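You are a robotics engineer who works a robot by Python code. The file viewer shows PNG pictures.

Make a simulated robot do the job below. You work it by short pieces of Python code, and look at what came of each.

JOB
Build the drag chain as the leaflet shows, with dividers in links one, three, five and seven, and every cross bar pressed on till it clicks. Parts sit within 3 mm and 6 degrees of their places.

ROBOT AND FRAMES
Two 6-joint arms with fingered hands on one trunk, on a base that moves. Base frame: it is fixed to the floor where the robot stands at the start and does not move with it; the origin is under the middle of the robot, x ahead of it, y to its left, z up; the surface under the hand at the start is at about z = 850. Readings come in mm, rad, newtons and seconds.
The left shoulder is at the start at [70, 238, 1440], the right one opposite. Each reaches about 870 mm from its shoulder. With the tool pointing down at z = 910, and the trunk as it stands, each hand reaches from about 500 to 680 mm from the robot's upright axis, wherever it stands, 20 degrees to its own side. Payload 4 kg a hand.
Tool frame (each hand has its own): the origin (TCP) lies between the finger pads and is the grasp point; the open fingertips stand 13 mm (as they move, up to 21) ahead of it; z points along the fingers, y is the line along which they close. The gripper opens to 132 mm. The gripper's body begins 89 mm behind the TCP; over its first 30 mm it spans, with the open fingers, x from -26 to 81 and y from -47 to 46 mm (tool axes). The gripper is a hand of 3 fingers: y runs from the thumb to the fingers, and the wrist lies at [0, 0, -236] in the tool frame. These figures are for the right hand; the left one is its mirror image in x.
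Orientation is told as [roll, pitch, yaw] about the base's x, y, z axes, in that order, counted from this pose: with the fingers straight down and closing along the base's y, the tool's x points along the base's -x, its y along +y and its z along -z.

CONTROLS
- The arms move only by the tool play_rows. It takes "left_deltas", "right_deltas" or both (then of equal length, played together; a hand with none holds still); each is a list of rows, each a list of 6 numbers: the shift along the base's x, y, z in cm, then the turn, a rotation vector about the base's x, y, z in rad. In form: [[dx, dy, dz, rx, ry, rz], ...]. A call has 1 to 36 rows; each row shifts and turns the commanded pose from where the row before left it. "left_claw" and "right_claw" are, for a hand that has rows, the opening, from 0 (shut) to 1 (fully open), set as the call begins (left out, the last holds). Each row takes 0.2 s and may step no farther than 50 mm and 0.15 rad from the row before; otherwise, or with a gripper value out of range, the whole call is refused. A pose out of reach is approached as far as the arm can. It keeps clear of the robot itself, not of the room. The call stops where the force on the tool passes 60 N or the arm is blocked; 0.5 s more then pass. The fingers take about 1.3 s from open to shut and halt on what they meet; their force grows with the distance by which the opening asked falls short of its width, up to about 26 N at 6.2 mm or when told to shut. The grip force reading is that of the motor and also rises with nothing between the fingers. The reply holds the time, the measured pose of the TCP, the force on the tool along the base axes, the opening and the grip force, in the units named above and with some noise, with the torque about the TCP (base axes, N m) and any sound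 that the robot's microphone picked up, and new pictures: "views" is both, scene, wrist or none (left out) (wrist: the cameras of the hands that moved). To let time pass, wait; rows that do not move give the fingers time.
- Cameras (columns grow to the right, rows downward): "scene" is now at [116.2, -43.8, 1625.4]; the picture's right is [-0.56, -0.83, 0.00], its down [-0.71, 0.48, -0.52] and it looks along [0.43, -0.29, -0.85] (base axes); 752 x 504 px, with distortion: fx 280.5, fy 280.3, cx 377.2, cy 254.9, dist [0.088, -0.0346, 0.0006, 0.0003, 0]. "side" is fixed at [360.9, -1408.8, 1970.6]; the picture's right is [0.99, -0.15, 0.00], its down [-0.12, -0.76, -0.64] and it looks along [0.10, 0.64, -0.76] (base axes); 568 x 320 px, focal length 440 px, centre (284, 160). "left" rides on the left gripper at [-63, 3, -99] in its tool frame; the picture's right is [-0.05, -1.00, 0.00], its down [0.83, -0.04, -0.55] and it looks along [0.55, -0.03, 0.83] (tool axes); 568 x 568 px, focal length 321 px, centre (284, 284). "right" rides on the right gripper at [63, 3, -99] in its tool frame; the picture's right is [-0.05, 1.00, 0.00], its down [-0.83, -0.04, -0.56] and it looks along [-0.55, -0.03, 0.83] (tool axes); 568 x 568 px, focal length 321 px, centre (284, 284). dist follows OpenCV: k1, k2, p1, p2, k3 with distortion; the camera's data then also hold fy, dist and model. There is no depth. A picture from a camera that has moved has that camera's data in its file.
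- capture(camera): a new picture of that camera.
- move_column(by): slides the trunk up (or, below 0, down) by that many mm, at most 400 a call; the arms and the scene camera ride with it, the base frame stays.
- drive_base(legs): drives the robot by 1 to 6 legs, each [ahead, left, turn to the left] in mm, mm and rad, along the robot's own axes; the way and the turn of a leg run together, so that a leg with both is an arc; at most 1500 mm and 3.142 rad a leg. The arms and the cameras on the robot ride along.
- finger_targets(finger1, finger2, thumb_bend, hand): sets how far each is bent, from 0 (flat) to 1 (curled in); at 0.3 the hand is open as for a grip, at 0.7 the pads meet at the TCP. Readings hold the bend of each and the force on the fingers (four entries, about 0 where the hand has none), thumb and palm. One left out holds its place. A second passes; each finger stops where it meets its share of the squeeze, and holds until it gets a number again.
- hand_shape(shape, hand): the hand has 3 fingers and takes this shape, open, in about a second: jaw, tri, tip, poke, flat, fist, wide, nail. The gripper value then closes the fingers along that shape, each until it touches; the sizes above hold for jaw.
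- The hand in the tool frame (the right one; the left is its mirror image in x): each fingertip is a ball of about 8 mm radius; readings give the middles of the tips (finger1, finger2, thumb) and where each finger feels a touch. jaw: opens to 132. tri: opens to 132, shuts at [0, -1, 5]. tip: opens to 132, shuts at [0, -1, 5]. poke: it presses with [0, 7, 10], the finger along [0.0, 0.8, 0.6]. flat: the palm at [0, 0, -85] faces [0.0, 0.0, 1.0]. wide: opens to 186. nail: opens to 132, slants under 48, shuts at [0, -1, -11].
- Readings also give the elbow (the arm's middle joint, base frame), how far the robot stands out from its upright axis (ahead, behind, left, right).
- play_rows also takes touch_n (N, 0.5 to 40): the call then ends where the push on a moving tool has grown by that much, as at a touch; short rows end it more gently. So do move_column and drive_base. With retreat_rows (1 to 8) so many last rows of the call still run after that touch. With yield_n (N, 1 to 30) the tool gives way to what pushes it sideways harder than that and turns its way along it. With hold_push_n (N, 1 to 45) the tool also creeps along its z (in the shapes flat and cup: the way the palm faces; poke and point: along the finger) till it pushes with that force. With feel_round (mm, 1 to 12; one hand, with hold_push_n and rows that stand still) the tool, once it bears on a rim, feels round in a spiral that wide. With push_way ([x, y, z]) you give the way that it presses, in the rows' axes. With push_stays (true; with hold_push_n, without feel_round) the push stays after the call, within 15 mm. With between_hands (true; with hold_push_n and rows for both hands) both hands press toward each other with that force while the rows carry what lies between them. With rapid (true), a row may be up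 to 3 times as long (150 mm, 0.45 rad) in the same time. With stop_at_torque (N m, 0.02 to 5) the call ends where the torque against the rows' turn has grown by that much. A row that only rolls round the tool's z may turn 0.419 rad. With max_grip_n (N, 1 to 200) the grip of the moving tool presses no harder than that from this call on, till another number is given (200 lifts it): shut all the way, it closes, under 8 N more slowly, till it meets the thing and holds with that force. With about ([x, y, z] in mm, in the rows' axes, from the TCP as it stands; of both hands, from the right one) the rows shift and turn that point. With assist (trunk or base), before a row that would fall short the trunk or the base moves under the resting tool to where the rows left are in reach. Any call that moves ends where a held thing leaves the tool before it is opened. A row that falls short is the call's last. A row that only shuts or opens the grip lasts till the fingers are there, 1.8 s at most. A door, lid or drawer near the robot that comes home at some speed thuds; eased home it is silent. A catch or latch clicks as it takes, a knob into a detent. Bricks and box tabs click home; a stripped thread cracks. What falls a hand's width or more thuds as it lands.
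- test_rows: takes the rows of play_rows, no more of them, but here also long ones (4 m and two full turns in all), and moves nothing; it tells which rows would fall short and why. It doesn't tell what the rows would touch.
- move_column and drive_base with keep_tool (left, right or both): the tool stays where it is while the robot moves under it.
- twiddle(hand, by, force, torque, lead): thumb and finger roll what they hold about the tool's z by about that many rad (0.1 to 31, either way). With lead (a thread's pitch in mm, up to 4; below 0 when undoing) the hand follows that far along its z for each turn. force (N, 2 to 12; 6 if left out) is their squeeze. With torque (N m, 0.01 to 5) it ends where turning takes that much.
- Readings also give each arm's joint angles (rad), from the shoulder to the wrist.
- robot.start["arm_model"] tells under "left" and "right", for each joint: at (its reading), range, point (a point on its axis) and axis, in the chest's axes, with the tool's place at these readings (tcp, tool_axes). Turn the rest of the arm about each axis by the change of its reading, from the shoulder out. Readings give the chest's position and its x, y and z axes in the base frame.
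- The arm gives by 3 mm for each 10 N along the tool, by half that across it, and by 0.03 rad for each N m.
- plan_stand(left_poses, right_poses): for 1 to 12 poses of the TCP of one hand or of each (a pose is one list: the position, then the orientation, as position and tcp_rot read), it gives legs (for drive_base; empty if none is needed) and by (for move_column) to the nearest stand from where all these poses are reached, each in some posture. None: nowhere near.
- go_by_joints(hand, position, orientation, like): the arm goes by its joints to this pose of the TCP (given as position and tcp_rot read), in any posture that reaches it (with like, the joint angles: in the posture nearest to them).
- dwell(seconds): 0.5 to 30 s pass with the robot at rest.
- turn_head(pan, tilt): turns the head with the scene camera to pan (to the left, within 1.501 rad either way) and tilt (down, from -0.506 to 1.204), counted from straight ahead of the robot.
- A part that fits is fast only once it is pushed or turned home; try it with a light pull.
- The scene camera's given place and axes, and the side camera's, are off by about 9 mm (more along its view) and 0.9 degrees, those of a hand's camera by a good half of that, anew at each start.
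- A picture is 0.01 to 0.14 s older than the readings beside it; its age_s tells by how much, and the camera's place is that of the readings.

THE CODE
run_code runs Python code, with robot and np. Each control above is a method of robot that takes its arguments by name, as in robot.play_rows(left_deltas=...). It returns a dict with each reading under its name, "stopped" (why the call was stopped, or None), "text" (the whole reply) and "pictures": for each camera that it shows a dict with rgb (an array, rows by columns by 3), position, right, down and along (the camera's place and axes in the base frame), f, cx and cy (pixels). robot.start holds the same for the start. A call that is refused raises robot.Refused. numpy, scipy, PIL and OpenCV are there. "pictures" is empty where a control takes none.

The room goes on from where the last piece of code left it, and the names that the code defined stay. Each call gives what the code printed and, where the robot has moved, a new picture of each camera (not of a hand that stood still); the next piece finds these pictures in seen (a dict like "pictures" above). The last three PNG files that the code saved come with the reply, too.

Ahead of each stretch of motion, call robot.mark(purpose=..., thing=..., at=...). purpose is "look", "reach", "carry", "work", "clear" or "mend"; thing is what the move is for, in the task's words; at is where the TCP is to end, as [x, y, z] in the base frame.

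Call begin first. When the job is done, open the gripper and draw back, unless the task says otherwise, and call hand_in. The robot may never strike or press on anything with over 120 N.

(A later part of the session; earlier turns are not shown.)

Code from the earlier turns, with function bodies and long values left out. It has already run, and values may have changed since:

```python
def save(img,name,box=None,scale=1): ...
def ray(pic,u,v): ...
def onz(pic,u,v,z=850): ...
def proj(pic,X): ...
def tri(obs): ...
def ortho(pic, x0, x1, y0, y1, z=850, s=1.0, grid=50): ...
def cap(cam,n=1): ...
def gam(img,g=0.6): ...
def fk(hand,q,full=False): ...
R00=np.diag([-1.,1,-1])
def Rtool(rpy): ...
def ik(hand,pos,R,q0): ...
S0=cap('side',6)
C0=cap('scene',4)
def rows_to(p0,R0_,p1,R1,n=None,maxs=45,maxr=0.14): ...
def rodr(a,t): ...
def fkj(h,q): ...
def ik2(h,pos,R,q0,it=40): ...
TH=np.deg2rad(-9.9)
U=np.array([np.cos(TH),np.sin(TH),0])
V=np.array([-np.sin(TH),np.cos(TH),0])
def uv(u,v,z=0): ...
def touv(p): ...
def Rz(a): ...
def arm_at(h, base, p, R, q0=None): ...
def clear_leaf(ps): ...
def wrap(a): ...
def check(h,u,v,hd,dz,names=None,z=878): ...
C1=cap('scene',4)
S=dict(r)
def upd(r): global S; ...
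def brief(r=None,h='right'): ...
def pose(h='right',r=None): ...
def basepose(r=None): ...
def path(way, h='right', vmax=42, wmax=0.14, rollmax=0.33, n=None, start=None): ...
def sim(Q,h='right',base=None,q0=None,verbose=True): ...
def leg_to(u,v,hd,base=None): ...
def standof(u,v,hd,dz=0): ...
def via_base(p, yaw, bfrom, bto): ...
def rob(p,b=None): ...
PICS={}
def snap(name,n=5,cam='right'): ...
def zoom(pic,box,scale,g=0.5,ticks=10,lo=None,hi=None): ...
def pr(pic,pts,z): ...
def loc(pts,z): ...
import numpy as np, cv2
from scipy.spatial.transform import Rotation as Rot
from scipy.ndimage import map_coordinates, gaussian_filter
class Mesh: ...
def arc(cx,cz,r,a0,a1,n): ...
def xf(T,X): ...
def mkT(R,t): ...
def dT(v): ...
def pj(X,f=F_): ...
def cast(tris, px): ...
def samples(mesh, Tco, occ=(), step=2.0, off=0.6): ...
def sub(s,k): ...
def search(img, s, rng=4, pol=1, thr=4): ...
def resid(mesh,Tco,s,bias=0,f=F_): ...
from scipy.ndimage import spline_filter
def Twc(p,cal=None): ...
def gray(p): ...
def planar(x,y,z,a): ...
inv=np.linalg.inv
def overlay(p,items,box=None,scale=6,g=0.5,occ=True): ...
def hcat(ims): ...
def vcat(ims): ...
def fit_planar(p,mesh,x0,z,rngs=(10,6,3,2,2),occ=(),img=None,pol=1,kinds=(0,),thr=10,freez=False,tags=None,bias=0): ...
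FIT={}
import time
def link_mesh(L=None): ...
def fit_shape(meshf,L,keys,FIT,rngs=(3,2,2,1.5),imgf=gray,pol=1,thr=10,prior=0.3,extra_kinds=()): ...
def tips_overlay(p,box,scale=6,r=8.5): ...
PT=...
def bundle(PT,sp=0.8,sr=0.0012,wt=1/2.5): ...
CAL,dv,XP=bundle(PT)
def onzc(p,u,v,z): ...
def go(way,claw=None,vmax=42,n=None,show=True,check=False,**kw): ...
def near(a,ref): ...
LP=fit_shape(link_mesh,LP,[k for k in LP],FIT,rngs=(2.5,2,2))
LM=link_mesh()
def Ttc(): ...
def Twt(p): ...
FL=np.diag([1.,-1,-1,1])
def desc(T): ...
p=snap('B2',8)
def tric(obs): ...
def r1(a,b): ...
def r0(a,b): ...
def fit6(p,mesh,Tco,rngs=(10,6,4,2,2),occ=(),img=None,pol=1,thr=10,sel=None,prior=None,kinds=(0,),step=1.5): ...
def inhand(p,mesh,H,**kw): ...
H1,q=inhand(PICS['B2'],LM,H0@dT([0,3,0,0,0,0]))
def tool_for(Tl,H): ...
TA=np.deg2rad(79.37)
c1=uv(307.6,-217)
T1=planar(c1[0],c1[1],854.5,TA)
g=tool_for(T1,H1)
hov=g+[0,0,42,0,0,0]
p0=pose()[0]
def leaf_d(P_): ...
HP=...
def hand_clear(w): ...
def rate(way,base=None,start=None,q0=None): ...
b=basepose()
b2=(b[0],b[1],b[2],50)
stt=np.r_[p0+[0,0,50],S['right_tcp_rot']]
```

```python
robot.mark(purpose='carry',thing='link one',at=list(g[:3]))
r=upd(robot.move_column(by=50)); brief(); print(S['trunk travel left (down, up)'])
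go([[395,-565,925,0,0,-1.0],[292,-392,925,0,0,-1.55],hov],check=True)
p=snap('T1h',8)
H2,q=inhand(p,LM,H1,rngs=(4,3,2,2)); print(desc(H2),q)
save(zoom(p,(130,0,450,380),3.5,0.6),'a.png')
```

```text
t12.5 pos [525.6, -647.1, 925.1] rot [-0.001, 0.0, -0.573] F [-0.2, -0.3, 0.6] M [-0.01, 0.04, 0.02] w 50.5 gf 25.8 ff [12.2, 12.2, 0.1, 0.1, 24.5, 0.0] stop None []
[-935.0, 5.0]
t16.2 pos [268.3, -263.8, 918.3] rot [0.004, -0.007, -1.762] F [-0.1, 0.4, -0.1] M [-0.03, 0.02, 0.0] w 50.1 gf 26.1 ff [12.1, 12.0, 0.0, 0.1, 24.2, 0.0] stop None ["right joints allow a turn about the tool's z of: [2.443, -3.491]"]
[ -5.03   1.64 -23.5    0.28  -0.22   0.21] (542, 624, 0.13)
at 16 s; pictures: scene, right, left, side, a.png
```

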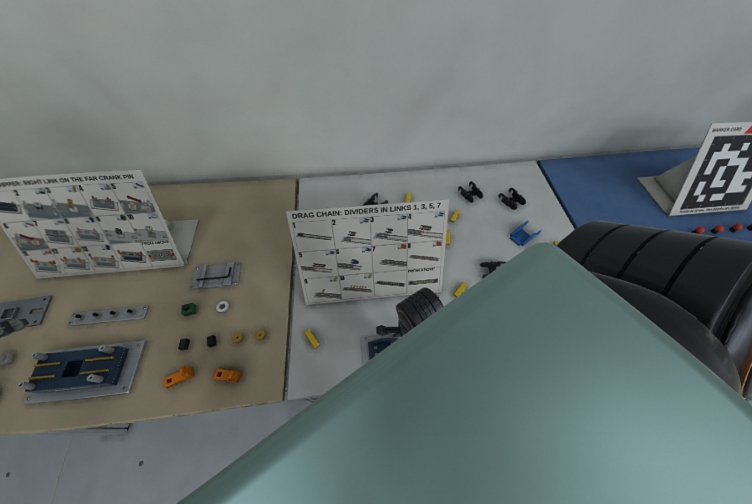

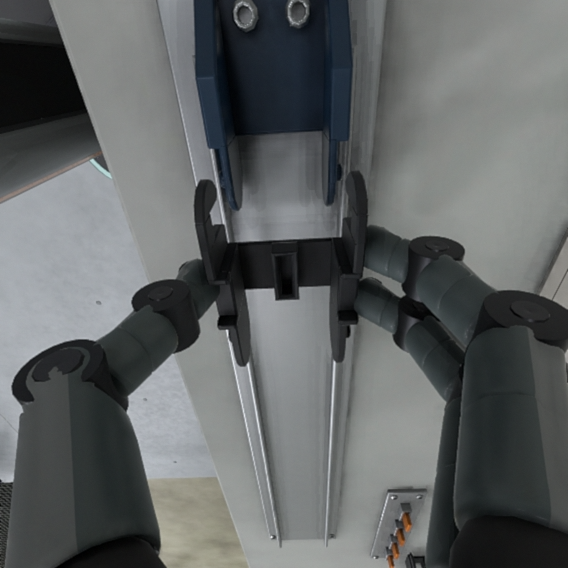

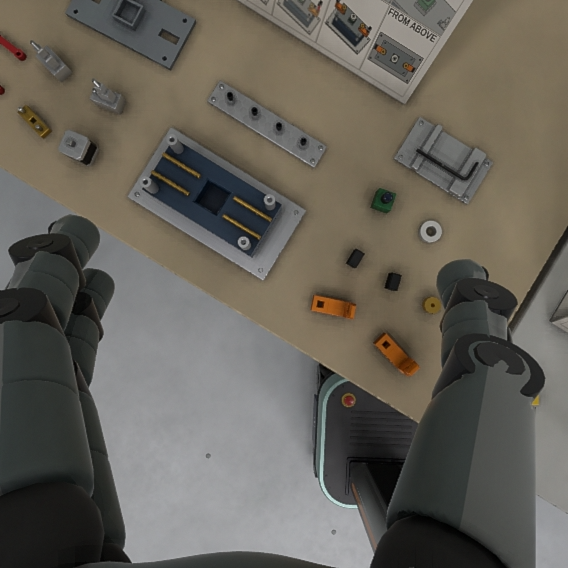

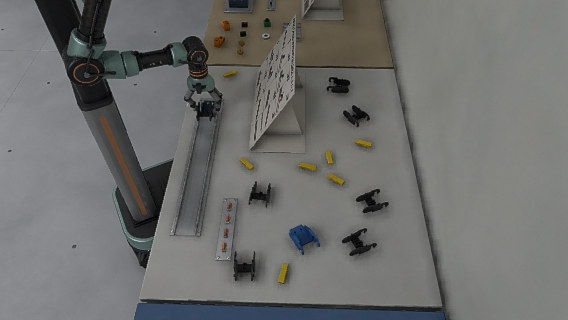

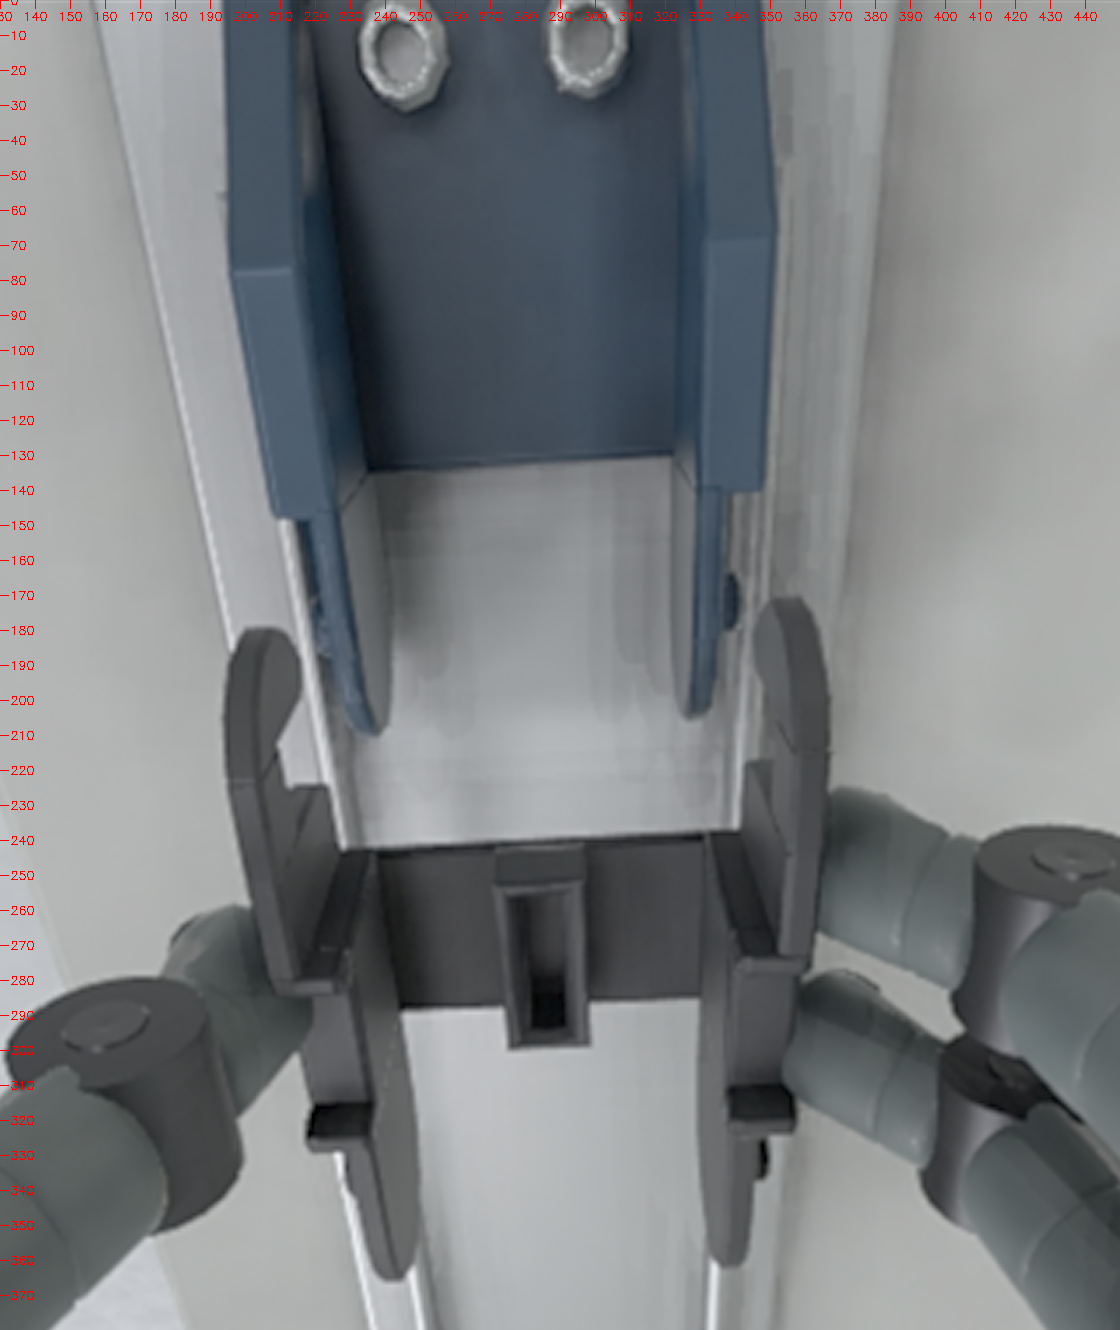

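```python
BP=dict(x1=11.5,x2=42,z2=9,fx=50,ft=5)
def fixed_mesh(B=None):
    B=B or BP; L=LP; M=Mesh(); h=L['P']/2;c=L['zc'];m=L['m']
    for s in (1,-1):
        M.prism([(-m,L['bp']),(-m,L['Hp'])]+[(-h+x*L['Rp'],c+z*((L['Hp']-c) if z>0 else c-L['bp'])) for x,z in arc(0,0,1,90,270,13)],s*L['Wi'],s*L['Wio'],tag='pinplate')
        M.prism([(-m,0),(B['x2'],0),(B['x2'],B['z2']),(B['x1'],L['Hp']),(-m,L['Hp'])],s*L['Wi'],s*L['Wo'],tag='mid')
        M.prism(arc(-h,c,L['pr'],0,330,12),s*L['Wio'],s*L['pw'],tag='pin')
    M.box(-m,B['fx'],-L['Wo'],L['Wo'],0,B['ft'],tag='floor')
    return M.done()
FM=fixed_mesh()
p=PICS['T1h']; Th=Twt(p)@FL@H2
c0=uv(308.3,-161)
def blueimg(p):
    a=p['f32'].astype(float); return spline_filter(gaussian_filter(a[...,0],0.5),3)
for fz in (False,True):
    x,q=fit_planar(p,FM,(c0[0],c0[1],TA),854.5,rngs=(10,6,4,3,2,2),occ=[(LM,Th)],img=blueimg(p),freez=fz,thr=15); print(x,touv(x),np.rad2deg(x[2]),q)
T0=planar(x[0],x[1],x[3],x[2])
print('held in bracket frame',desc(inv(T0)@Th))
save(overlay(p,[(FM,T0),(LM,Th)],scale=4,box=(150,0,420,380),g=0.6),'a.png')
save(hcat([zoom(p,(255,515,345,560),8,0.8),zoom(p,(360,480,440,568),8,0.8)]),'b.png')
```

```text
[ 277.16 -211.9     1.39  854.5 ] [ 309.47 -161.09] 79.37877612953952 (222, 325, 0.75)
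[ 277.22 -211.58    1.38  856.8 ] [ 309.47 -160.77] 79.15738643615195 (228, 320, 0.3)
held in bracket frame [-59.91  -0.75  40.24   0.17   0.24   0.22]
at 16 s; pictures: a.png, b.png
```

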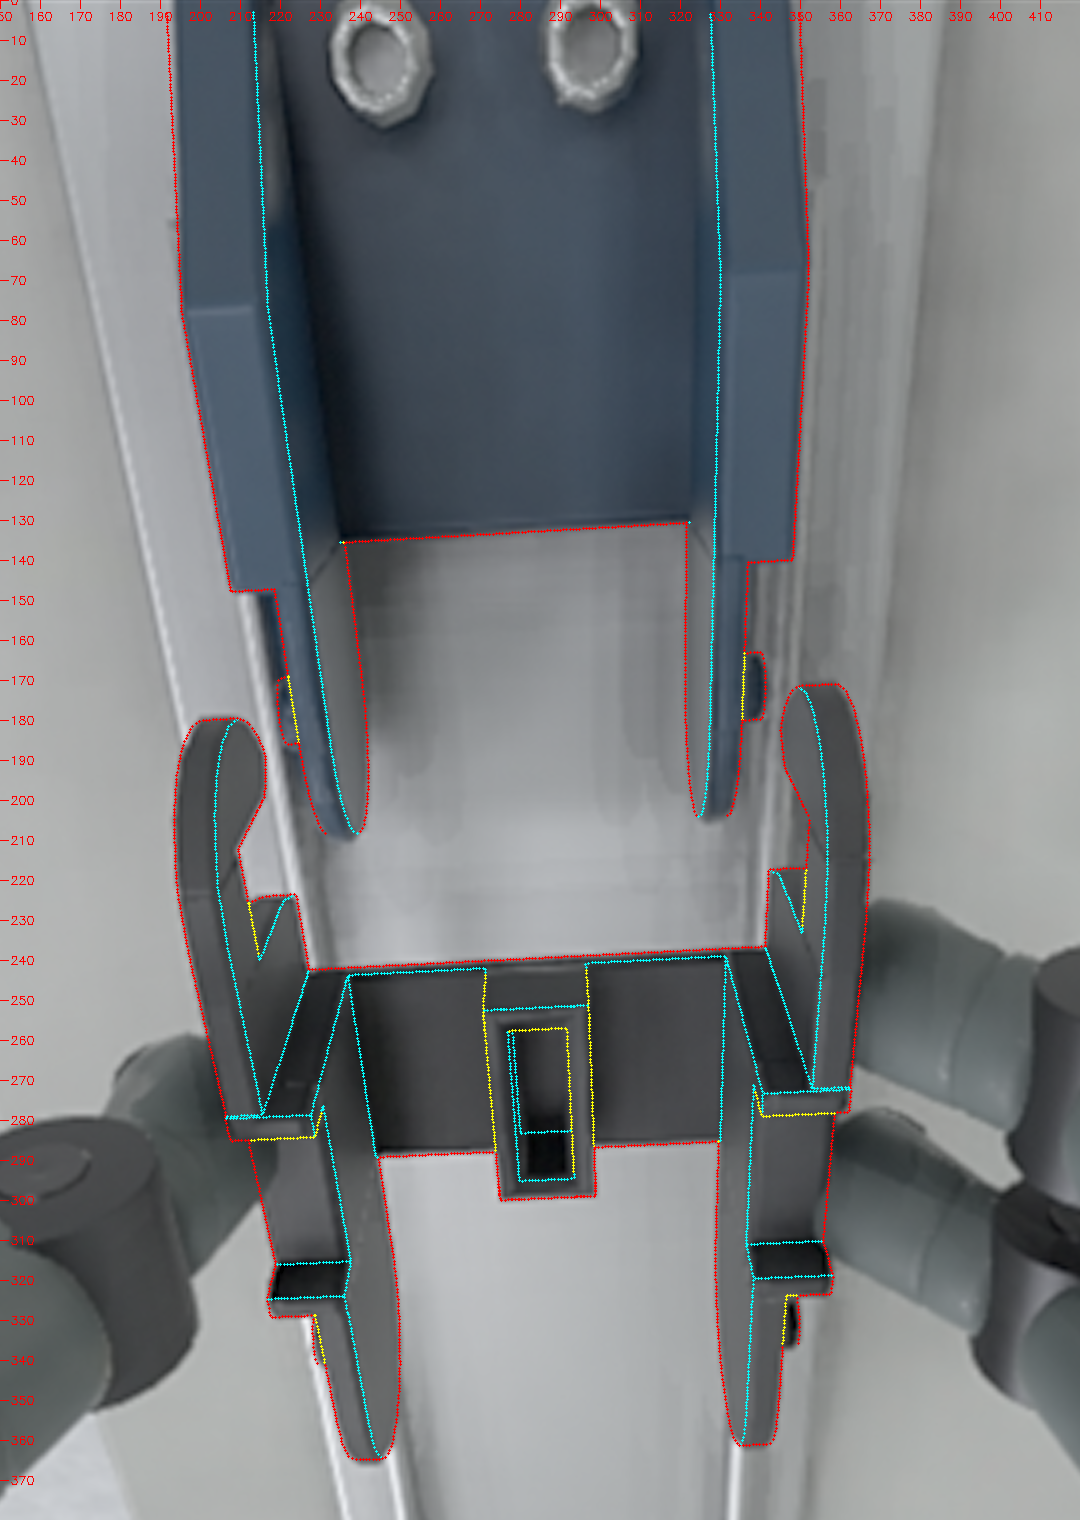

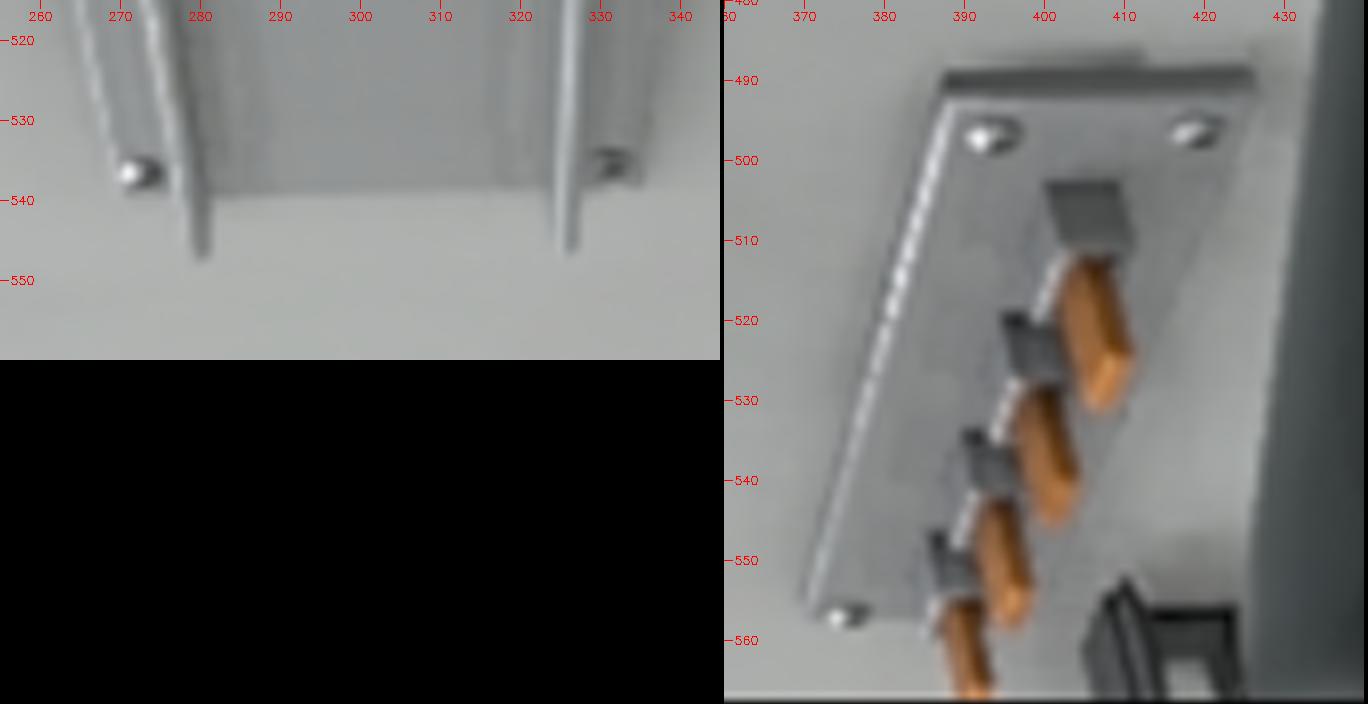

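```python
PT['s1']={'R0':r0(742,218),'R1':r1(417,508),'T1h':(244.5,15.3)}
PT['s2']={'R0':r0(665,403),'R1':r1(497,390),'T1h':(297.5,12)}
PT['ds1']['T1h']=(393.7,497);PT['ds2']['T1h']=(419,496.4)
PT['ds3']={'R2':(205.5,293.5),'T1h':(375.3,557)}
PT['ts3']={'R2':(133.5,51),'T1h':(272.3,536.7)};PT['ts4']={'R2':(226.3,168.5),'T1h':(331.7,535.7)}
VP=np.array([[35,26,14],[35,-26,14],[-35,22,14],[-35,-22,14]],float)
def add_virtual(k,n,T):
    q=pj(xf(inv(Twc(PICS[k]))@T,VP))
    for i in range(4): PT.setdefault('%s_%d'%(n,i),{})[k]=tuple(q[i])
for k in ('B0','B1'):
    x=fit_planar(PICS[k],LM,FIT[(k,'B')][:3],853,rngs=(3,2,2),freez=True)[0]; add_virtual(k,'B',planar(x[0],x[1],x[3],x[2]))
CALold=CAL.copy()
CAL,dv,XP=bundle(PT)
for k in ['s1','s2','ds1','ds2','ds3','ts3','ts4','bh1','B_0','B_1','B_2','B_3']: print(k,XP[k],touv(XP[k]))
print(np.linalg.norm(XP['B_0']-XP['B_3'])/np.linalg.norm(VP[0]-VP[3]),np.linalg.norm(XP['B_1']-XP['B_2'])/np.linalg.norm(VP[0]-VP[3]))
print({k:v*[1,1,1,1000,1000,1000] for k,v in dv.items()})
d=(XP['s1']+XP['s2']-XP['ts3']-XP['ts4']); print('tray angle',np.rad2deg(np.arctan2(d[1],d[0])))
p=PICS['T1h']
H2,q=inhand(p,LM,H2,rngs=(6,4,3,2,2)); print(desc(H2),q); Th=Twt(p)@FL@H2
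x,q=fit_planar(p,FM,(T0[0,3],T0[1,3],TA),856.5,rngs=(6,4,3,2,2),occ=[(LM,Th)],img=blueimg(p),freez=True,thr=15); print(x,touv(x),np.rad2deg(x[2]),q)
T0=planar(x[0],x[1],x[3],x[2]); print('held in bracket frame',desc(inv(T0)@Th))
```

```text
cal [-0.94 -3.02 -4.63] [-5.19 -7.11 -2.92] sd [0.5  0.5  0.74 2.03 1.89 1.99] rms 0.5008186554094028
s1 [ 272.45 -181.18  864.86] [ 299.55 -131.64]
s2 [ 291.85 -185.    865.  ] [ 319.31 -132.07]
ds1 [ 307.73 -619.21  856.8 ] [ 409.61 -557.09]
ds2 [ 335.29 -624.41  856.96] [ 437.65 -557.46]
ds3 [ 271.5  -809.52  857.61] [ 406.64 -750.79]
ts3 [ 144.6  -702.05  857.02] [ 263.15 -666.74]
ts4 [ 221.28 -716.75  856.87] [ 341.21 -668.03]
bh1 [ 498.25 -765.54  857.78] [ 622.45 -668.48]
B_0 [ 486.97 -653.91  866.46] [ 592.14 -560.45]
B_1 [ 514.97 -610.07  867.15] [ 612.19 -512.45]
B_2 [ 548.16 -688.56  866.32] [ 658.38 -584.07]
B_3 [ 571.96 -651.43  866.42] [ 675.44 -543.39]
1.0018408796739282 1.0040568229508327
{'B0': array([ 0.64,  0.07,  0.36, -0.03,  0.1 ,  0.13]), 'B1': array([-0.84, -0.57, -0.47,  0.17, -0.17, -0.1 ]), 'R0': array([ 0.51,  0.01,  0.12,  0.3 , -0.47,  0.88]), 'R1': array([ 0.13,  1.08, -0.22, -1.5 ,  0.24, -0.1 ]), 'R2': array([-0.25,  0.58, -0.03, -0.23, -0.34,  0.16]), 'T1h': array([-0.29, -0.08,  0.98,  0.64,  0.44, -0.97])}
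tray angle 79.32465608260681
[ -5.4    1.58 -23.78   0.29  -0.33   0.26] (542, 624, 0.13)
[ 277.17 -211.92    1.38  856.69] [ 309.47 -161.11] 79.1908901153314 (235, 328, 0.33)
held in bracket frame [-59.95  -0.77  40.08   0.18   0.13   0.23]
at 16 s; pictures: none, as the robot has not moved
```

```python
def rel(d,rv=(0,0,0),n=1,ease=False,show=True,**kw):
    w=np.ones(n)
    if ease and n>=3: w[0]=w[-1]=0.5
    w/=w.sum(); rows=[list(np.r_[np.array(d,float)/10*a,np.array(rv,float)*a]) for a in w]
    r=upd(robot.play_rows(right_deltas=rows,**kw))
    if show: brief()
    return r
def corr(p,H,Tgoal):
    # shift and turn of the tool that bring the held part (H in hand) to Tgoal, all as seen in picture p
    Tn=Twt(p); Tg=Tgoal@inv(H)@FL
    return Tg[:3,3]-Tn[:3,3],Rot.from_matrix(Tg[:3,:3]@Tn[:3,:3].T).as_rotvec()
TA=np.deg2rad(79.3)
T0=planar(x[0],x[1],x[3],TA)
d,rv=corr(p,H2,T0@dT([-56,0,32,0,0,0])); print(d,rv*1000)
rel(d,rv,n=2)
p=snap('T1i',8)
H2,q=inhand(p,LM,H2,rngs=(3,2,2)); print(desc(H2),q); Th=Twt(p)@FL@H2
x,q=fit_planar(p,FM,(T0[0,3],T0[1,3],TA),856.5,rngs=(6,4,3,2,2),occ=[(LM,Th)],img=blueimg(p),freez=True,thr=15); print(x,touv(x),np.rad2deg(x[2]),q)
T0=planar(x[0],x[1],x[3],x[2]); print('held in bracket frame',desc(inv(T0)@Th))
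```

```text
[ 0.01  3.96 -8.06] [ 1.67 -3.49 -2.1 ]
t17.0 pos [267.5, -258.9, 912.9] rot [0.006, -0.007, -1.762] F [0.6, 0.2, -0.6] M [0.01, 0.0, -0.02] w 50.1 gf 26.0 ff [12.2, 12.0, 0.0, 0.1, 24.1, 0.1] stop None ["right joints allow a turn about the tool's z of: [2.443, -3.491]"]
[ -5.41   1.59 -23.78   0.33  -0.26   0.27] (540, 623, 0.12)
[ 277.33 -211.8     1.38  855.86] [ 309.61 -160.96] 79.10861890697839 (257, 343, 0.34)
held in bracket frame [-54.45   0.53  33.67   0.12   0.18   0.37]
at 17 s; pictures: scene, right, side
```

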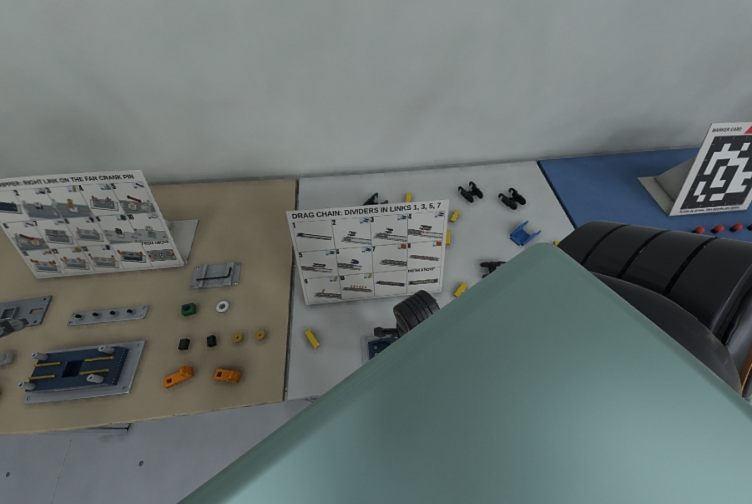

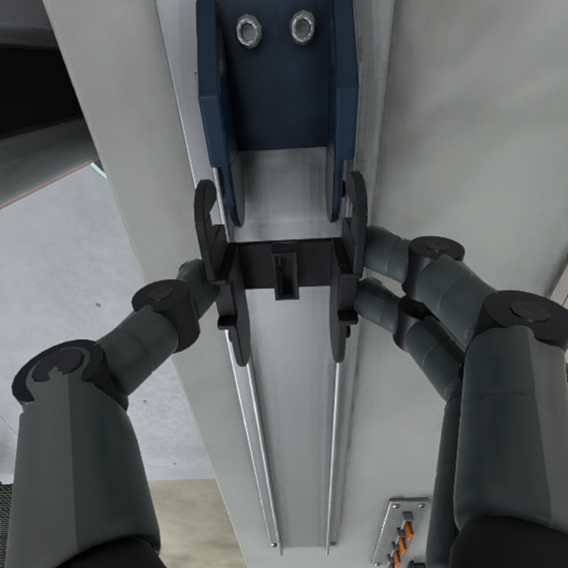

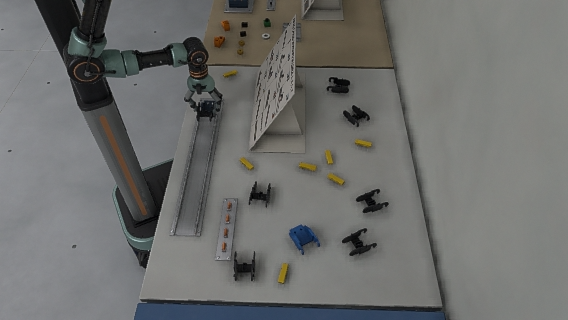

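```python
T0=planar(x[0],x[1],x[3],TA)
d,rv=corr(p,H2,T0@dT([-56.3,0,31,0,0,0])); print(d,rv*1000)
rows=[list(np.r_[d/10,rv*0.5])]+[[0,0,-0.5,0,0,0]]*5+[[0,0,-0.3,0,0,0]]*3
robot.mark(purpose='work',thing='link one onto the pins',at=list(tool_for(T0@dT([-56,0,0,0,0,0]),H2)[:3]))
r=upd(robot.play_rows(right_deltas=rows,touch_n=6)); brief()
p=snap('T1j',8)
H3,q=inhand(p,LM,H2,rngs=(3,2,2)); print(desc(H3),q); Th=Twt(p)@FL@H3
x,q=fit_planar(p,FM,(T0[0,3],T0[1,3],TA),856.,rngs=(6,4,3,2,2),occ=[(LM,Th)],img=blueimg(p),freez=True,thr=15); print(x,touv(x),np.rad2deg(x[2]),q)
T0b=planar(x[0],x[1],x[3],x[2]); print('held in bracket frame',desc(inv(T0b)@Th))
save(overlay(p,[(FM,T0b),(LM,Th)],scale=4,box=(150,60,420,380),g=0.6),'a.png')
```

```text
[ 0.31 -2.03 -2.65] [ 2.77 -2.65 -3.13]
t19.5 pos [269.2, -260.3, 880.2] rot [0.004, -0.007, -1.762] F [-0.5, -1.0, -0.3] M [0.0, 0.02, 0.0] w 49.9 gf 25.9 ff [12.7, 12.6, 0.1, 0.0, 25.3, 0.0] stop stopped in row 9 (right hand): the force on the tool changed by as much as was asked; the commanded pose now lies on the row's line, as far along as the tool got ["right joints allow a turn about the tool's z of: [2.443, -3.491]", "stopped in row 9 (right hand): the force on the tool changed by as much as was asked; the commanded pose now lies on the row's line, as far along as the tool got"]
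[ -5.3    1.62 -23.58   0.51  -0.35   0.17] (419, 626, 0.14)
[ 277.81 -211.21    1.38  855.2 ] [ 309.99 -160.3 ] 79.32219856504774 (235, 312, 0.2)
held in bracket frame [-55.47  -0.75   0.54   0.26   0.1   -0.06]
at 20 s; pictures: scene, right, side, a.png
```

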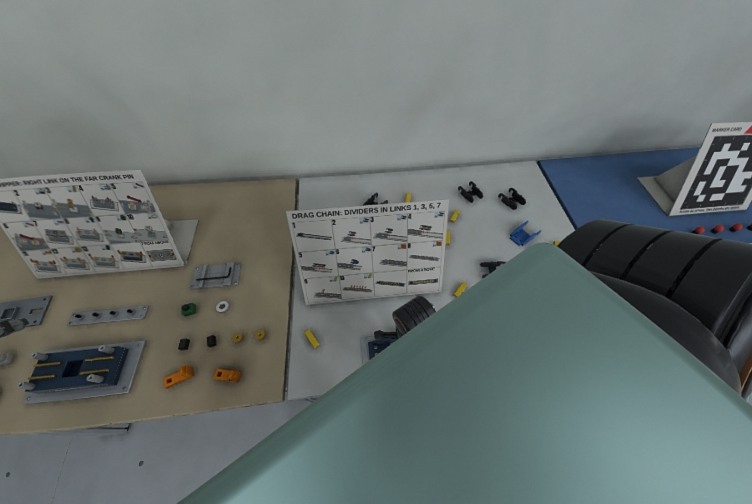

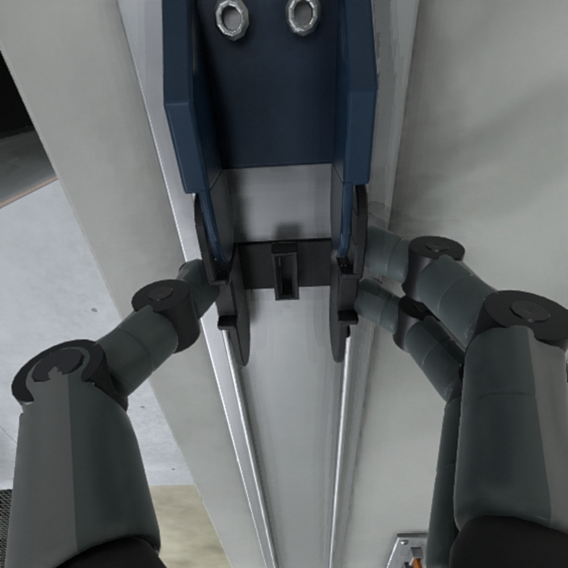

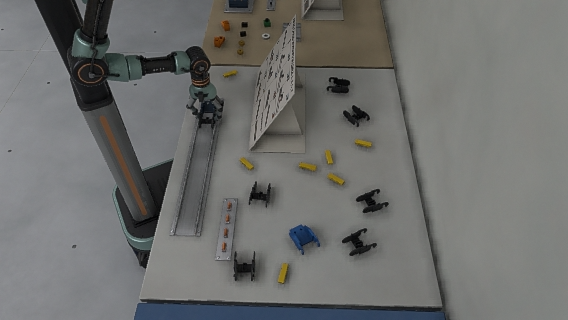

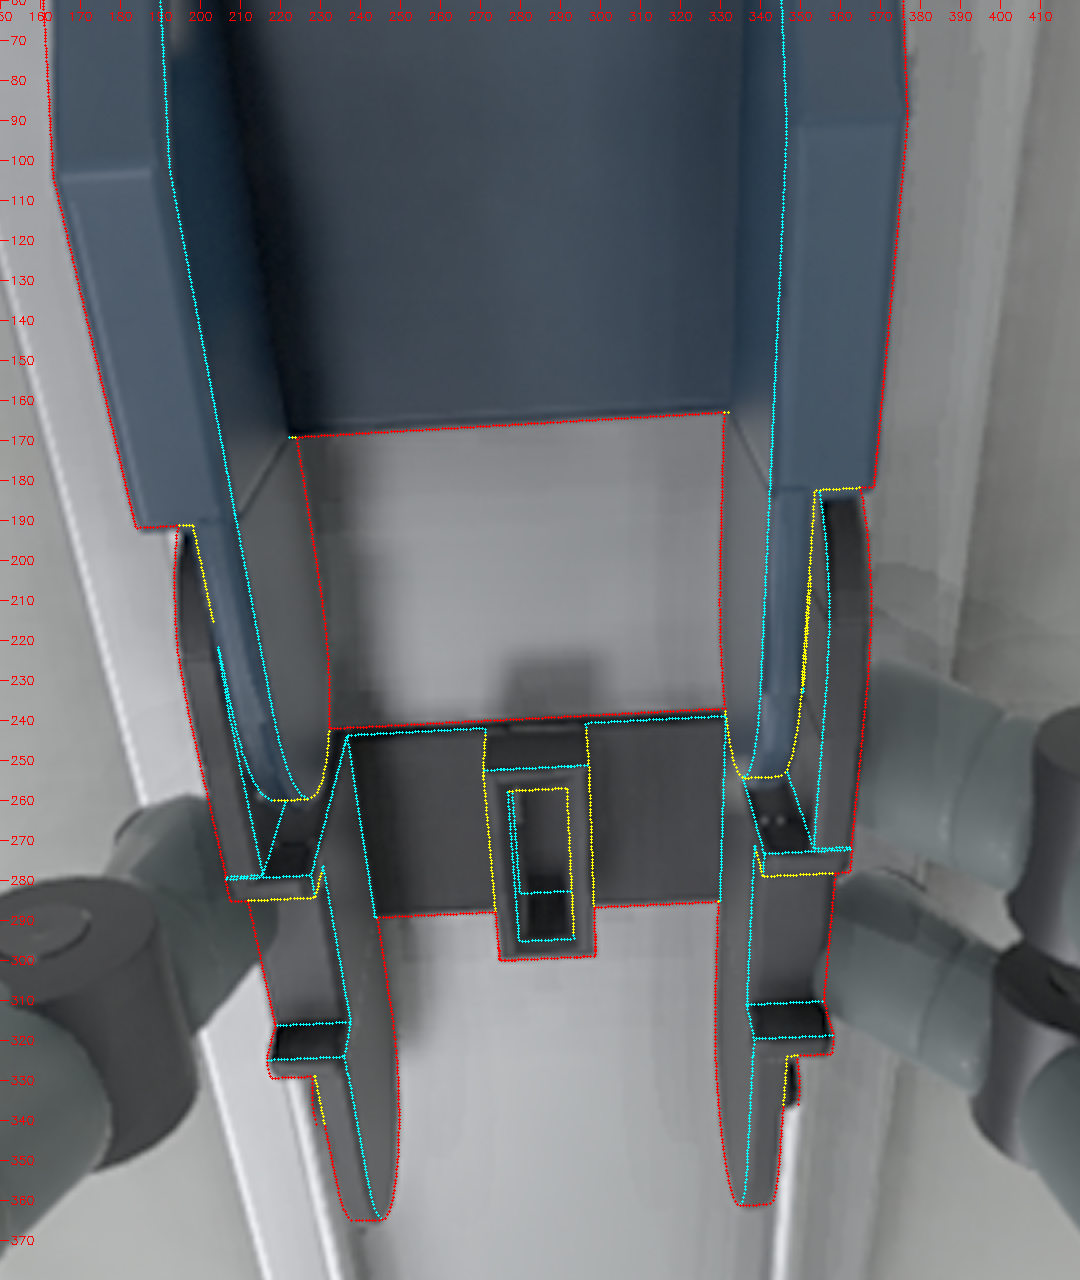

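```python
r=rel([0,0,-5],n=3,touch_n=14)
p=snap('T1k',8)
H3,q=inhand(p,LM,H3,rngs=(3,2,2)); print(desc(H3),q); Th=Twt(p)@FL@H3
x,q=fit_planar(p,FM,(T0b[0,3],T0b[1,3],TA),855.5,rngs=(6,4,3,2,2),occ=[(LM,Th)],img=blueimg(p),freez=True,thr=15); print(x,touv(x),np.rad2deg(x[2]),q)
T0b=planar(x[0],x[1],x[3],x[2]); print('held in bracket frame',desc(inv(T0b)@Th))
```

```text
t20.4 pos [268.5, -260.9, 879.5] rot [0.006, -0.007, -1.758] F [0.0, -1.5, 12.1] M [0.01, 0.07, -0.02] w 49.9 gf 26.3 ff [13.8, 13.5, 0.1, 0.0, 26.4, 0.0] stop None ["right joints allow a turn about the tool's z of: [2.443, -3.491]"]
[ -5.37   1.51 -22.89   0.62  -0.36   0.14] (418, 631, 0.15)
[ 278.97 -211.7     1.39  855.87] [ 311.21 -160.58] 79.46705205705409 (234, 314, 0.19)
held in bracket frame [-55.37  -0.66   0.52   0.27   0.07  -0.12]
at 20 s; pictures: scene, side
```

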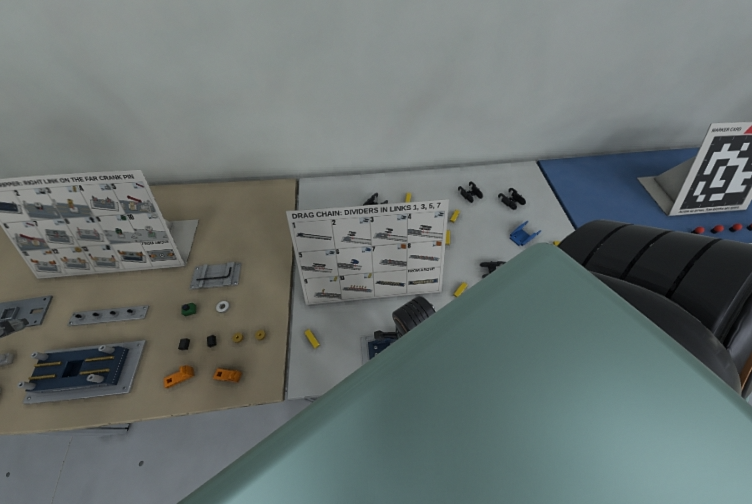

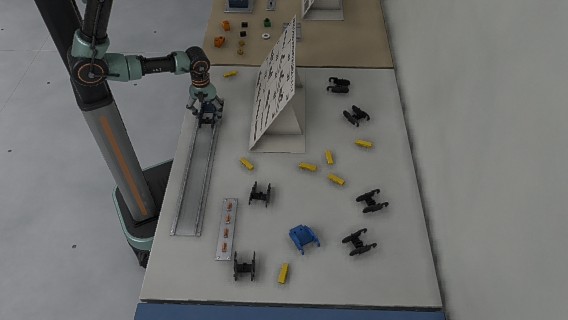

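```python
# side camera correction from known places
kn={'A':(414.6,-620.6),'B':(530,-651),'C':(341.5,-852),'D':(745.8,-700.9),'E':(669,-831.5)}
sp={'A':(130+518/4,50+580/4),'B':(130+680/4,50+590/4),'C':(130+458/4,50+868/4),'D':(130+962/4,50+607/4),'E':(130+914/4,50+773/4)}
src=[onz(S0,*sp[k],860)[:2] for k in kn]+[onz(S0,130+318/4,50+215/4,860)[:2],onz(S0,130+467/4,50+454/4,866)[:2],onz(S0,130+711/4,50+466/4,866)[:2]]
dst=[kn[k] for k in kn]+[(282,-183),(383.7,-488),(579.5,-532)]
A_=np.c_[src,np.ones(len(src))]; Maff=np.linalg.lstsq(A_,np.array(dst),rcond=None)[0]; print((A_@Maff-dst).T)
def sidept(a,b,z=862): return np.r_[onz(S0,130+a/4,50+b/4,z)[:2],1]@Maff
for k,(a,b) in dict(F=(906,264),G=(838,142),b5=(933,373),b3=(796,428),b4=(824,516),b6=(612,893),blue=(690,745)).items(): print(k,sidept(a,b),touv(sidept(a,b)))
for k,hk,pn in [('F',[(955,275),(912,298)],[(895,228),(858,248)]),('G',[(800,120),(790,155)],[(878,130),(874,160)])]:
    a=np.mean([sidept(*q,866) for q in hk],0);b=np.mean([sidept(*q,866) for q in pn],0); print(k,(a+b)/2,np.rad2deg(np.arctan2(*(a-b)[::-1])))
print('b5',sidept(903,367,866),sidept(966,378,866))
print('b7',onz(C0,309.5,343,866),onz(C1,280,284,866),onz(C0,244.7,212.5,1121))
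t0=time.time()
GX=np.arange(0,761,20);GY=np.arange(-860,101,20);GZ=[870,925,985]
TAB=np.full((len(GZ),len(GX),len(GY),7+9),np.nan)
for iz,z in enumerate(GZ):
    for ix,x_ in enumerate(GX):
        for iy,y_ in enumerate(GY):
            dd=np.array([x_-70,y_+236,z+236-1489]); D=np.linalg.norm(dd)
            if D>660 or abs(dd[1])>D*D/640+40: continue
            q,e,ps=arm_at('right',(0,0,0,50),(x_,y_,z),R00)
            if e<1: TAB[iz,ix,iy]=np.r_[q,ps[1],ps[2],ps[4]]
print(time.time()-t0)
okz=(TAB[...,1]>-0.3)&(TAB[...,1]<1.25)&(TAB[...,3]>0.4)&(TAB[...,3]<2.4)&(TAB[...,0]>-1.0)&(TAB[...,5]>-1.9)
for ix in range(len(GX)-1,-1,-2): print('%4d'%GX[ix],''.join('#' if okz[:,ix,iy].all() else ('+' if okz[:2,ix,iy].all() else ('.' if okz[0,ix,iy] else ' ')) for iy in range(len(GY)-1,-1,-1)))
```

```text
[[-2.87  3.74 -0.57 -2.15  0.02 -1.25  2.42  0.65]
 [ 1.28  2.31  0.11  2.07  0.35  2.88 -4.34 -4.65]]
F [ 800.   -332.01] [ 845.17 -189.53]
G [ 779.93 -159.61] [795.76 -23.14]
b5 [ 787.51 -463.81] [ 855.53 -321.51]
b3 [ 658.44 -505.01] [ 735.46 -384.28]
b4 [ 659.65 -598.12] [ 752.67 -475.8 ]
b6 [ 442.01 -887.87] [ 588.08 -798.66]
blue [ 515.56 -784.42] [ 642.74 -684.1 ]
F [ 798.03 -333.11] -63.52335446083751
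G [ 776.31 -162.45] 162.60441562800676
b5 [ 762.66 -456.48] [ 811.96 -477.23]
b7 [373.73  -4.49 866.  ] [373.84  -1.24 866.  ] [ 632.34  -32.16 1121.  ]
33.03112483024597
 760                                                  
 720                                                  
 680                                                  
 640                                                  
 600                                                  
 560            #############                         
 520          .+##################                    
 480           .+####################                 
 440            .+######################              
 400             .########################            
 360             .+########################           
 320              .+########################          
 280              .+#############++++++++++++         
 240               +###########+++++++++++++++        
 200               .+########++++++........++++       
 160               .++++###++++..............+.       
 120               .+++++++...................++      
  80               .......               ......+      
  40                                       ....+      
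   0                                        ...
at 20 s; pictures: none, as the robot has not moved
```

```python
def base_clear(u,v,hd):
    h=np.deg2rad(hd); c,s=np.cos(h),np.sin(h)
    col=max(u+c*x-s*y for x in(-200,-70) for y in(-85,85))
    best=1e9
    for lu in (260,285,310,450):
        for lv in (72,-812):
            dx=(lu-u)*c+(lv-v)*s; dy=-(lu-u)*s+(lv-v)*c
            best=min(best,np.hypot(max(0,abs(dx)-200),max(0,abs(dy)-170))-55)
    return 215-col,best
STANDS=np.array([(u,v,h) for u in range(-140,181,20) for v in range(-660,141,20) for h in range(-10,81,10) if base_clear(u,v,h)[0]>35 and base_clear(u,v,h)[1]>45],float)
print(len(STANDS))
def feas(p,yaw,nz=3,sym=False,minc=30):
    H=TH+np.deg2rad(STANDS[:,2]); B=np.outer(STANDS[:,0],U)+np.outer(STANDS[:,1],V)
    dx=p[0]-B[:,0];dy=p[1]-B[:,1]; x=dx*np.cos(H)+dy*np.sin(H); y=-dx*np.sin(H)+dy*np.cos(H)
    ix=np.round(x/20).astype(int); iy=np.round((y+860)/20).astype(int)
    ok=(ix>=0)&(ix<len(GX))&(iy>=0)&(iy<len(GY)); ix=np.clip(ix,0,len(GX)-1); iy=np.clip(iy,0,len(GY)-1)
    ok&=okz[:nz,ix,iy].all(0)
    t=TAB[0,ix,iy]; t2=TAB[nz-1,ix,iy]
    if not sym:
        q7=wrap(t[:,6]-(np.deg2rad(yaw)-H)); ok&=np.abs(q7)<2.75; ok&=np.abs(q7+t2[:,6]-t[:,6])<2.85
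    def W(P_): return np.c_[P_[:,0]*np.cos(H)-P_[:,1]*np.sin(H)+B[:,0],P_[:,0]*np.sin(H)+P_[:,1]*np.cos(H)+B[:,1],P_[:,2]]
    el=W(t[:,10:13]);wr=W(t[:,13:16]); cl=np.full(len(H),1e9)
    for s_,r_ in [(0,60),(.15,58),(.3,54),(.45,50),(.55,38),(.65,38),(.75,40),(.87,42),(1,45)]: cl=np.minimum(cl,leaf_d(el+(wr-el)*s_)-r_)
    with np.errstate(invalid='ignore'): ok&=cl>minc
    return ok,cl
T0w=planar(278,-211.6,855.7,TA)
def Tpos(i): return (T0w@dT([-55.7*i,0,0,0,0,0]))[:3,3]
OB=dict(A=((414.6,-620.6),71.7),C=((341.5,-852),-98.6),D=((745.8,-700.9),-168),E=((669,-831.5),-165),F=((799,-332),116),G=((778,-161),-17),blue=((515,-785),112))
FE={k:feas(*v) for k,v in OB.items()}
for i in range(1,9): FE[i]=feas(Tpos(i),-100.7,2)
print({k:(int(v[0].sum()),int(v[1][v[0]].max()) if v[0].any() else None) for k,v in FE.items()})
for k in OB: print(k,[i for i in range(1,9) if (FE[k][0]&FE[i][0]).any()])
def dist(a,b):
    d=np.sqrt(((a[:,None,:2]-b[None,:,:2])**2).sum(2)+(5*(a[:,None,2]-b[None,:,2]))**2); return d+150*(d>1)
def plan(seq,start):
    cur=np.array([start],float); cost=np.zeros(1); back=[]
    for k in seq:
        nx=STANDS[FE[k][0]]; pen=np.maximum(0,70-FE[k][1][FE[k][0]])*3
        if len(nx)>500:
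            pass
        c=cost[:,None]+dist(cur,nx); j=c.argmin(0); cost=c.min(0)+pen; back.append((nx,j)); cur=nx
    i=cost.argmin(); tot=cost[i]; out=[]
    for nx,j in back[::-1]: out.append(tuple(nx[i].astype(int))); i=j[i]
    return tot,list(zip(seq,out[::-1]))
for order in ['GFADEC','GFDEAC','FGDEAC','AGFDEC','GFDAEC','GFDECA']:
    seq=[]
    for i,k in enumerate(order): seq+=[k,i+2]
    seq+=['blue',8]
    print(order,plan(seq,(10,-115,28)))
```

```text
4296
{'A': (923, 175), 'C': (965, 413), 'D': (42, 239), 'E': (104, 360), 'F': (0, None), 'G': (17, 54), 'blue': (310, 304), 1: (1356, 224), 2: (1387, 225), 3: (1395, 225), 4: (1405, 228), 5: (1474, 243), 6: (1506, 266), 7: (1504, 298), 8: (1457, 335)}
A [1, 2, 3, 4, 5, 6, 7, 8]
C [2, 3, 4, 5, 6, 7, 8]
D []
E [8]
F []
G []
blue [3, 4, 5, 6, 7, 8]
Traceback (most recent call last):
  File "code33", line 50, in <module>
    print(order,plan(seq,(10,-115,28)))
                ~~~~^^^^^^^^^^^^^^^^^^
  File "code33", line 42, in plan
    c=cost[:,None]+dist(cur,nx); j=c.argmin(0); cost=c.min(0)+pen; back.append((nx,j)); cur=nx
                                   ~~~~~~~~^^^
ValueError: attempt to get argmin of an empty sequence
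at 20 s; pictures: none, as the robot has not moved
```

```python
ARMR=[(0,60),(.15,58),(.3,54),(.45,50),(.55,38),(.65,38),(.75,40),(.87,42),(1,45)]
def arm_clear(ps):
    el,wr,sh=ps[2],ps[4],ps[1]
    a=leaf_d(np.array([el+(wr-el)*s for s,r_ in ARMR]))-np.array([r_ for s,r_ in ARMR])
    b=leaf_d(np.array([sh+(el-sh)*s for s in np.linspace(0,1,5)]))-60
    return min(a.min(),b.min())
clear_leaf=arm_clear
def stand_eval(s,p,yaw,zs=(872,960)):
    b=standof(*s); out=[]
    for z in zs:
        q,e,ps=arm_at('right',b,(p[0],p[1],z),Rtool([0,0,b[2]])); q[6]=wrap(q[6]-(np.deg2rad(yaw)-b[2])); out.append((q,e,arm_clear(ps)))
    return out
from scipy.optimize import minimize
def score(s,p,yaw):
    o=stand_eval(s,p,yaw); c1,c2=base_clear(*s[:3])
    return -min(o[0][2],(o[0][0][3]-0.25)*250-o[0][1]*20,c1+15,c2,(1.45-o[1][0][1])*250,(2.98-max(abs(o[0][0][6]),abs(o[1][0][6])))*300,(55-s[3])*10+60)
for k,(p_,yaw) in dict(F=OB['F'],G=OB['G'],b5=((787,-465),-110),D=OB['D']).items():
    for s0 in [(110,-150,65,20),(120,-300,75,0)]:
        o=minimize(score,s0,args=(p_,yaw),method='Nelder-Mead',options=dict(initial_simplex=np.array(s0)+np.r_[[[0]*4],np.diag([-20,40,-8,-25])],maxfev=200))
        e=stand_eval(o.x,p_,yaw); print(k,o.x,-o.fun,base_clear(*o.x[:3]),e[0],e[1][0])
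```

```text
F [  93.46 -233.53   69.38   15.99] -12.293306613886479 (66.63760488604365, 89.60605656772589) (array([ 0.05,  0.9 ,  0.  ,  0.73,  1.05, -1.13,  3.02]), 0.15496471635278367, 52.989405926853394) [-0.3   1.19  0.    1.12  1.36 -1.14 -3.02]
F [ 132.68 -349.48   72.32  -56.91] 37.58886476562142 (22.58927702114883, 166.8780944067976) (array([-0.04,  0.98,  0.  ,  1.16,  1.03, -1.31, -2.85]), 0.01522167220036459, 37.58886476562142) [-0.25  1.3   0.    1.39  1.35 -1.28 -2.69]
G [  79.6  -187.28   69.71   56.37] 46.28349630296685 (79.95057131814235, 50.74808926589037) (array([ 0.43,  0.66,  0.  ,  0.44,  0.68, -1.08, -0.91]), 0.019557244161006626, 46.28349630296685) [ 0.14  0.83  0.    1.02  0.85 -1.34 -0.64]
G [  91.72 -230.83   86.28   55.2 ] 57.93126307027745 (43.007380963883975, 58.11583434432447) (array([-0.05,  0.87,  0.  ,  0.66,  1.14, -1.  , -0.74]), 0.007356953734987015, 57.93126307027745) [-0.49  1.19  0.    1.12  1.47 -0.97 -0.46]
b5 [ 115.09 -232.17   62.26   49.63] 72.2547676133571 (57.2547676133571, 81.65830744723496) (array([ 0.07,  0.86,  0.  ,  0.54,  1.09, -1.02,  0.4 ]), 0.039117753119895494, 72.25538837411806) [-0.38  1.16  0.    1.05  1.41 -1.04  0.71]
b5 [ 112.39 -464.89   59.88 -155.86] 79.20951364703805 (64.20951364703805, 79.4322900823976) (array([ 0.46,  0.77,  0.  ,  1.13,  0.68, -1.7 ,  0.92]), 0.020288119116632534, 82.9929359388463) [ 0.53  0.85  0.    1.26  0.75 -1.89  0.98]
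D [  80.53 -476.57   44.33  -97.47] 140.11996612654903 (125.14139403753327, 140.346016899939) (array([ 0.55,  0.72,  0.  ,  0.82,  0.6 , -1.51,  1.5 ]), 0.10801567654442977, 217.8983777367028) [ 0.53  0.82  0.    1.06  0.69 -1.73  1.59]
D [ 134.43 -315.26   68.85  -17.18] 41.54697100053059 (26.54697100053059, 151.48622919594368) (array([-0.91,  1.17,  0.  ,  0.75,  2.2 , -0.77,  1.1 ]), 0.026450641303944887, 189.48095922147633) [-0.84  1.27  0.    1.47  1.94 -0.57  1.75]
at 20 s; pictures: none, as the robot has not moved
```

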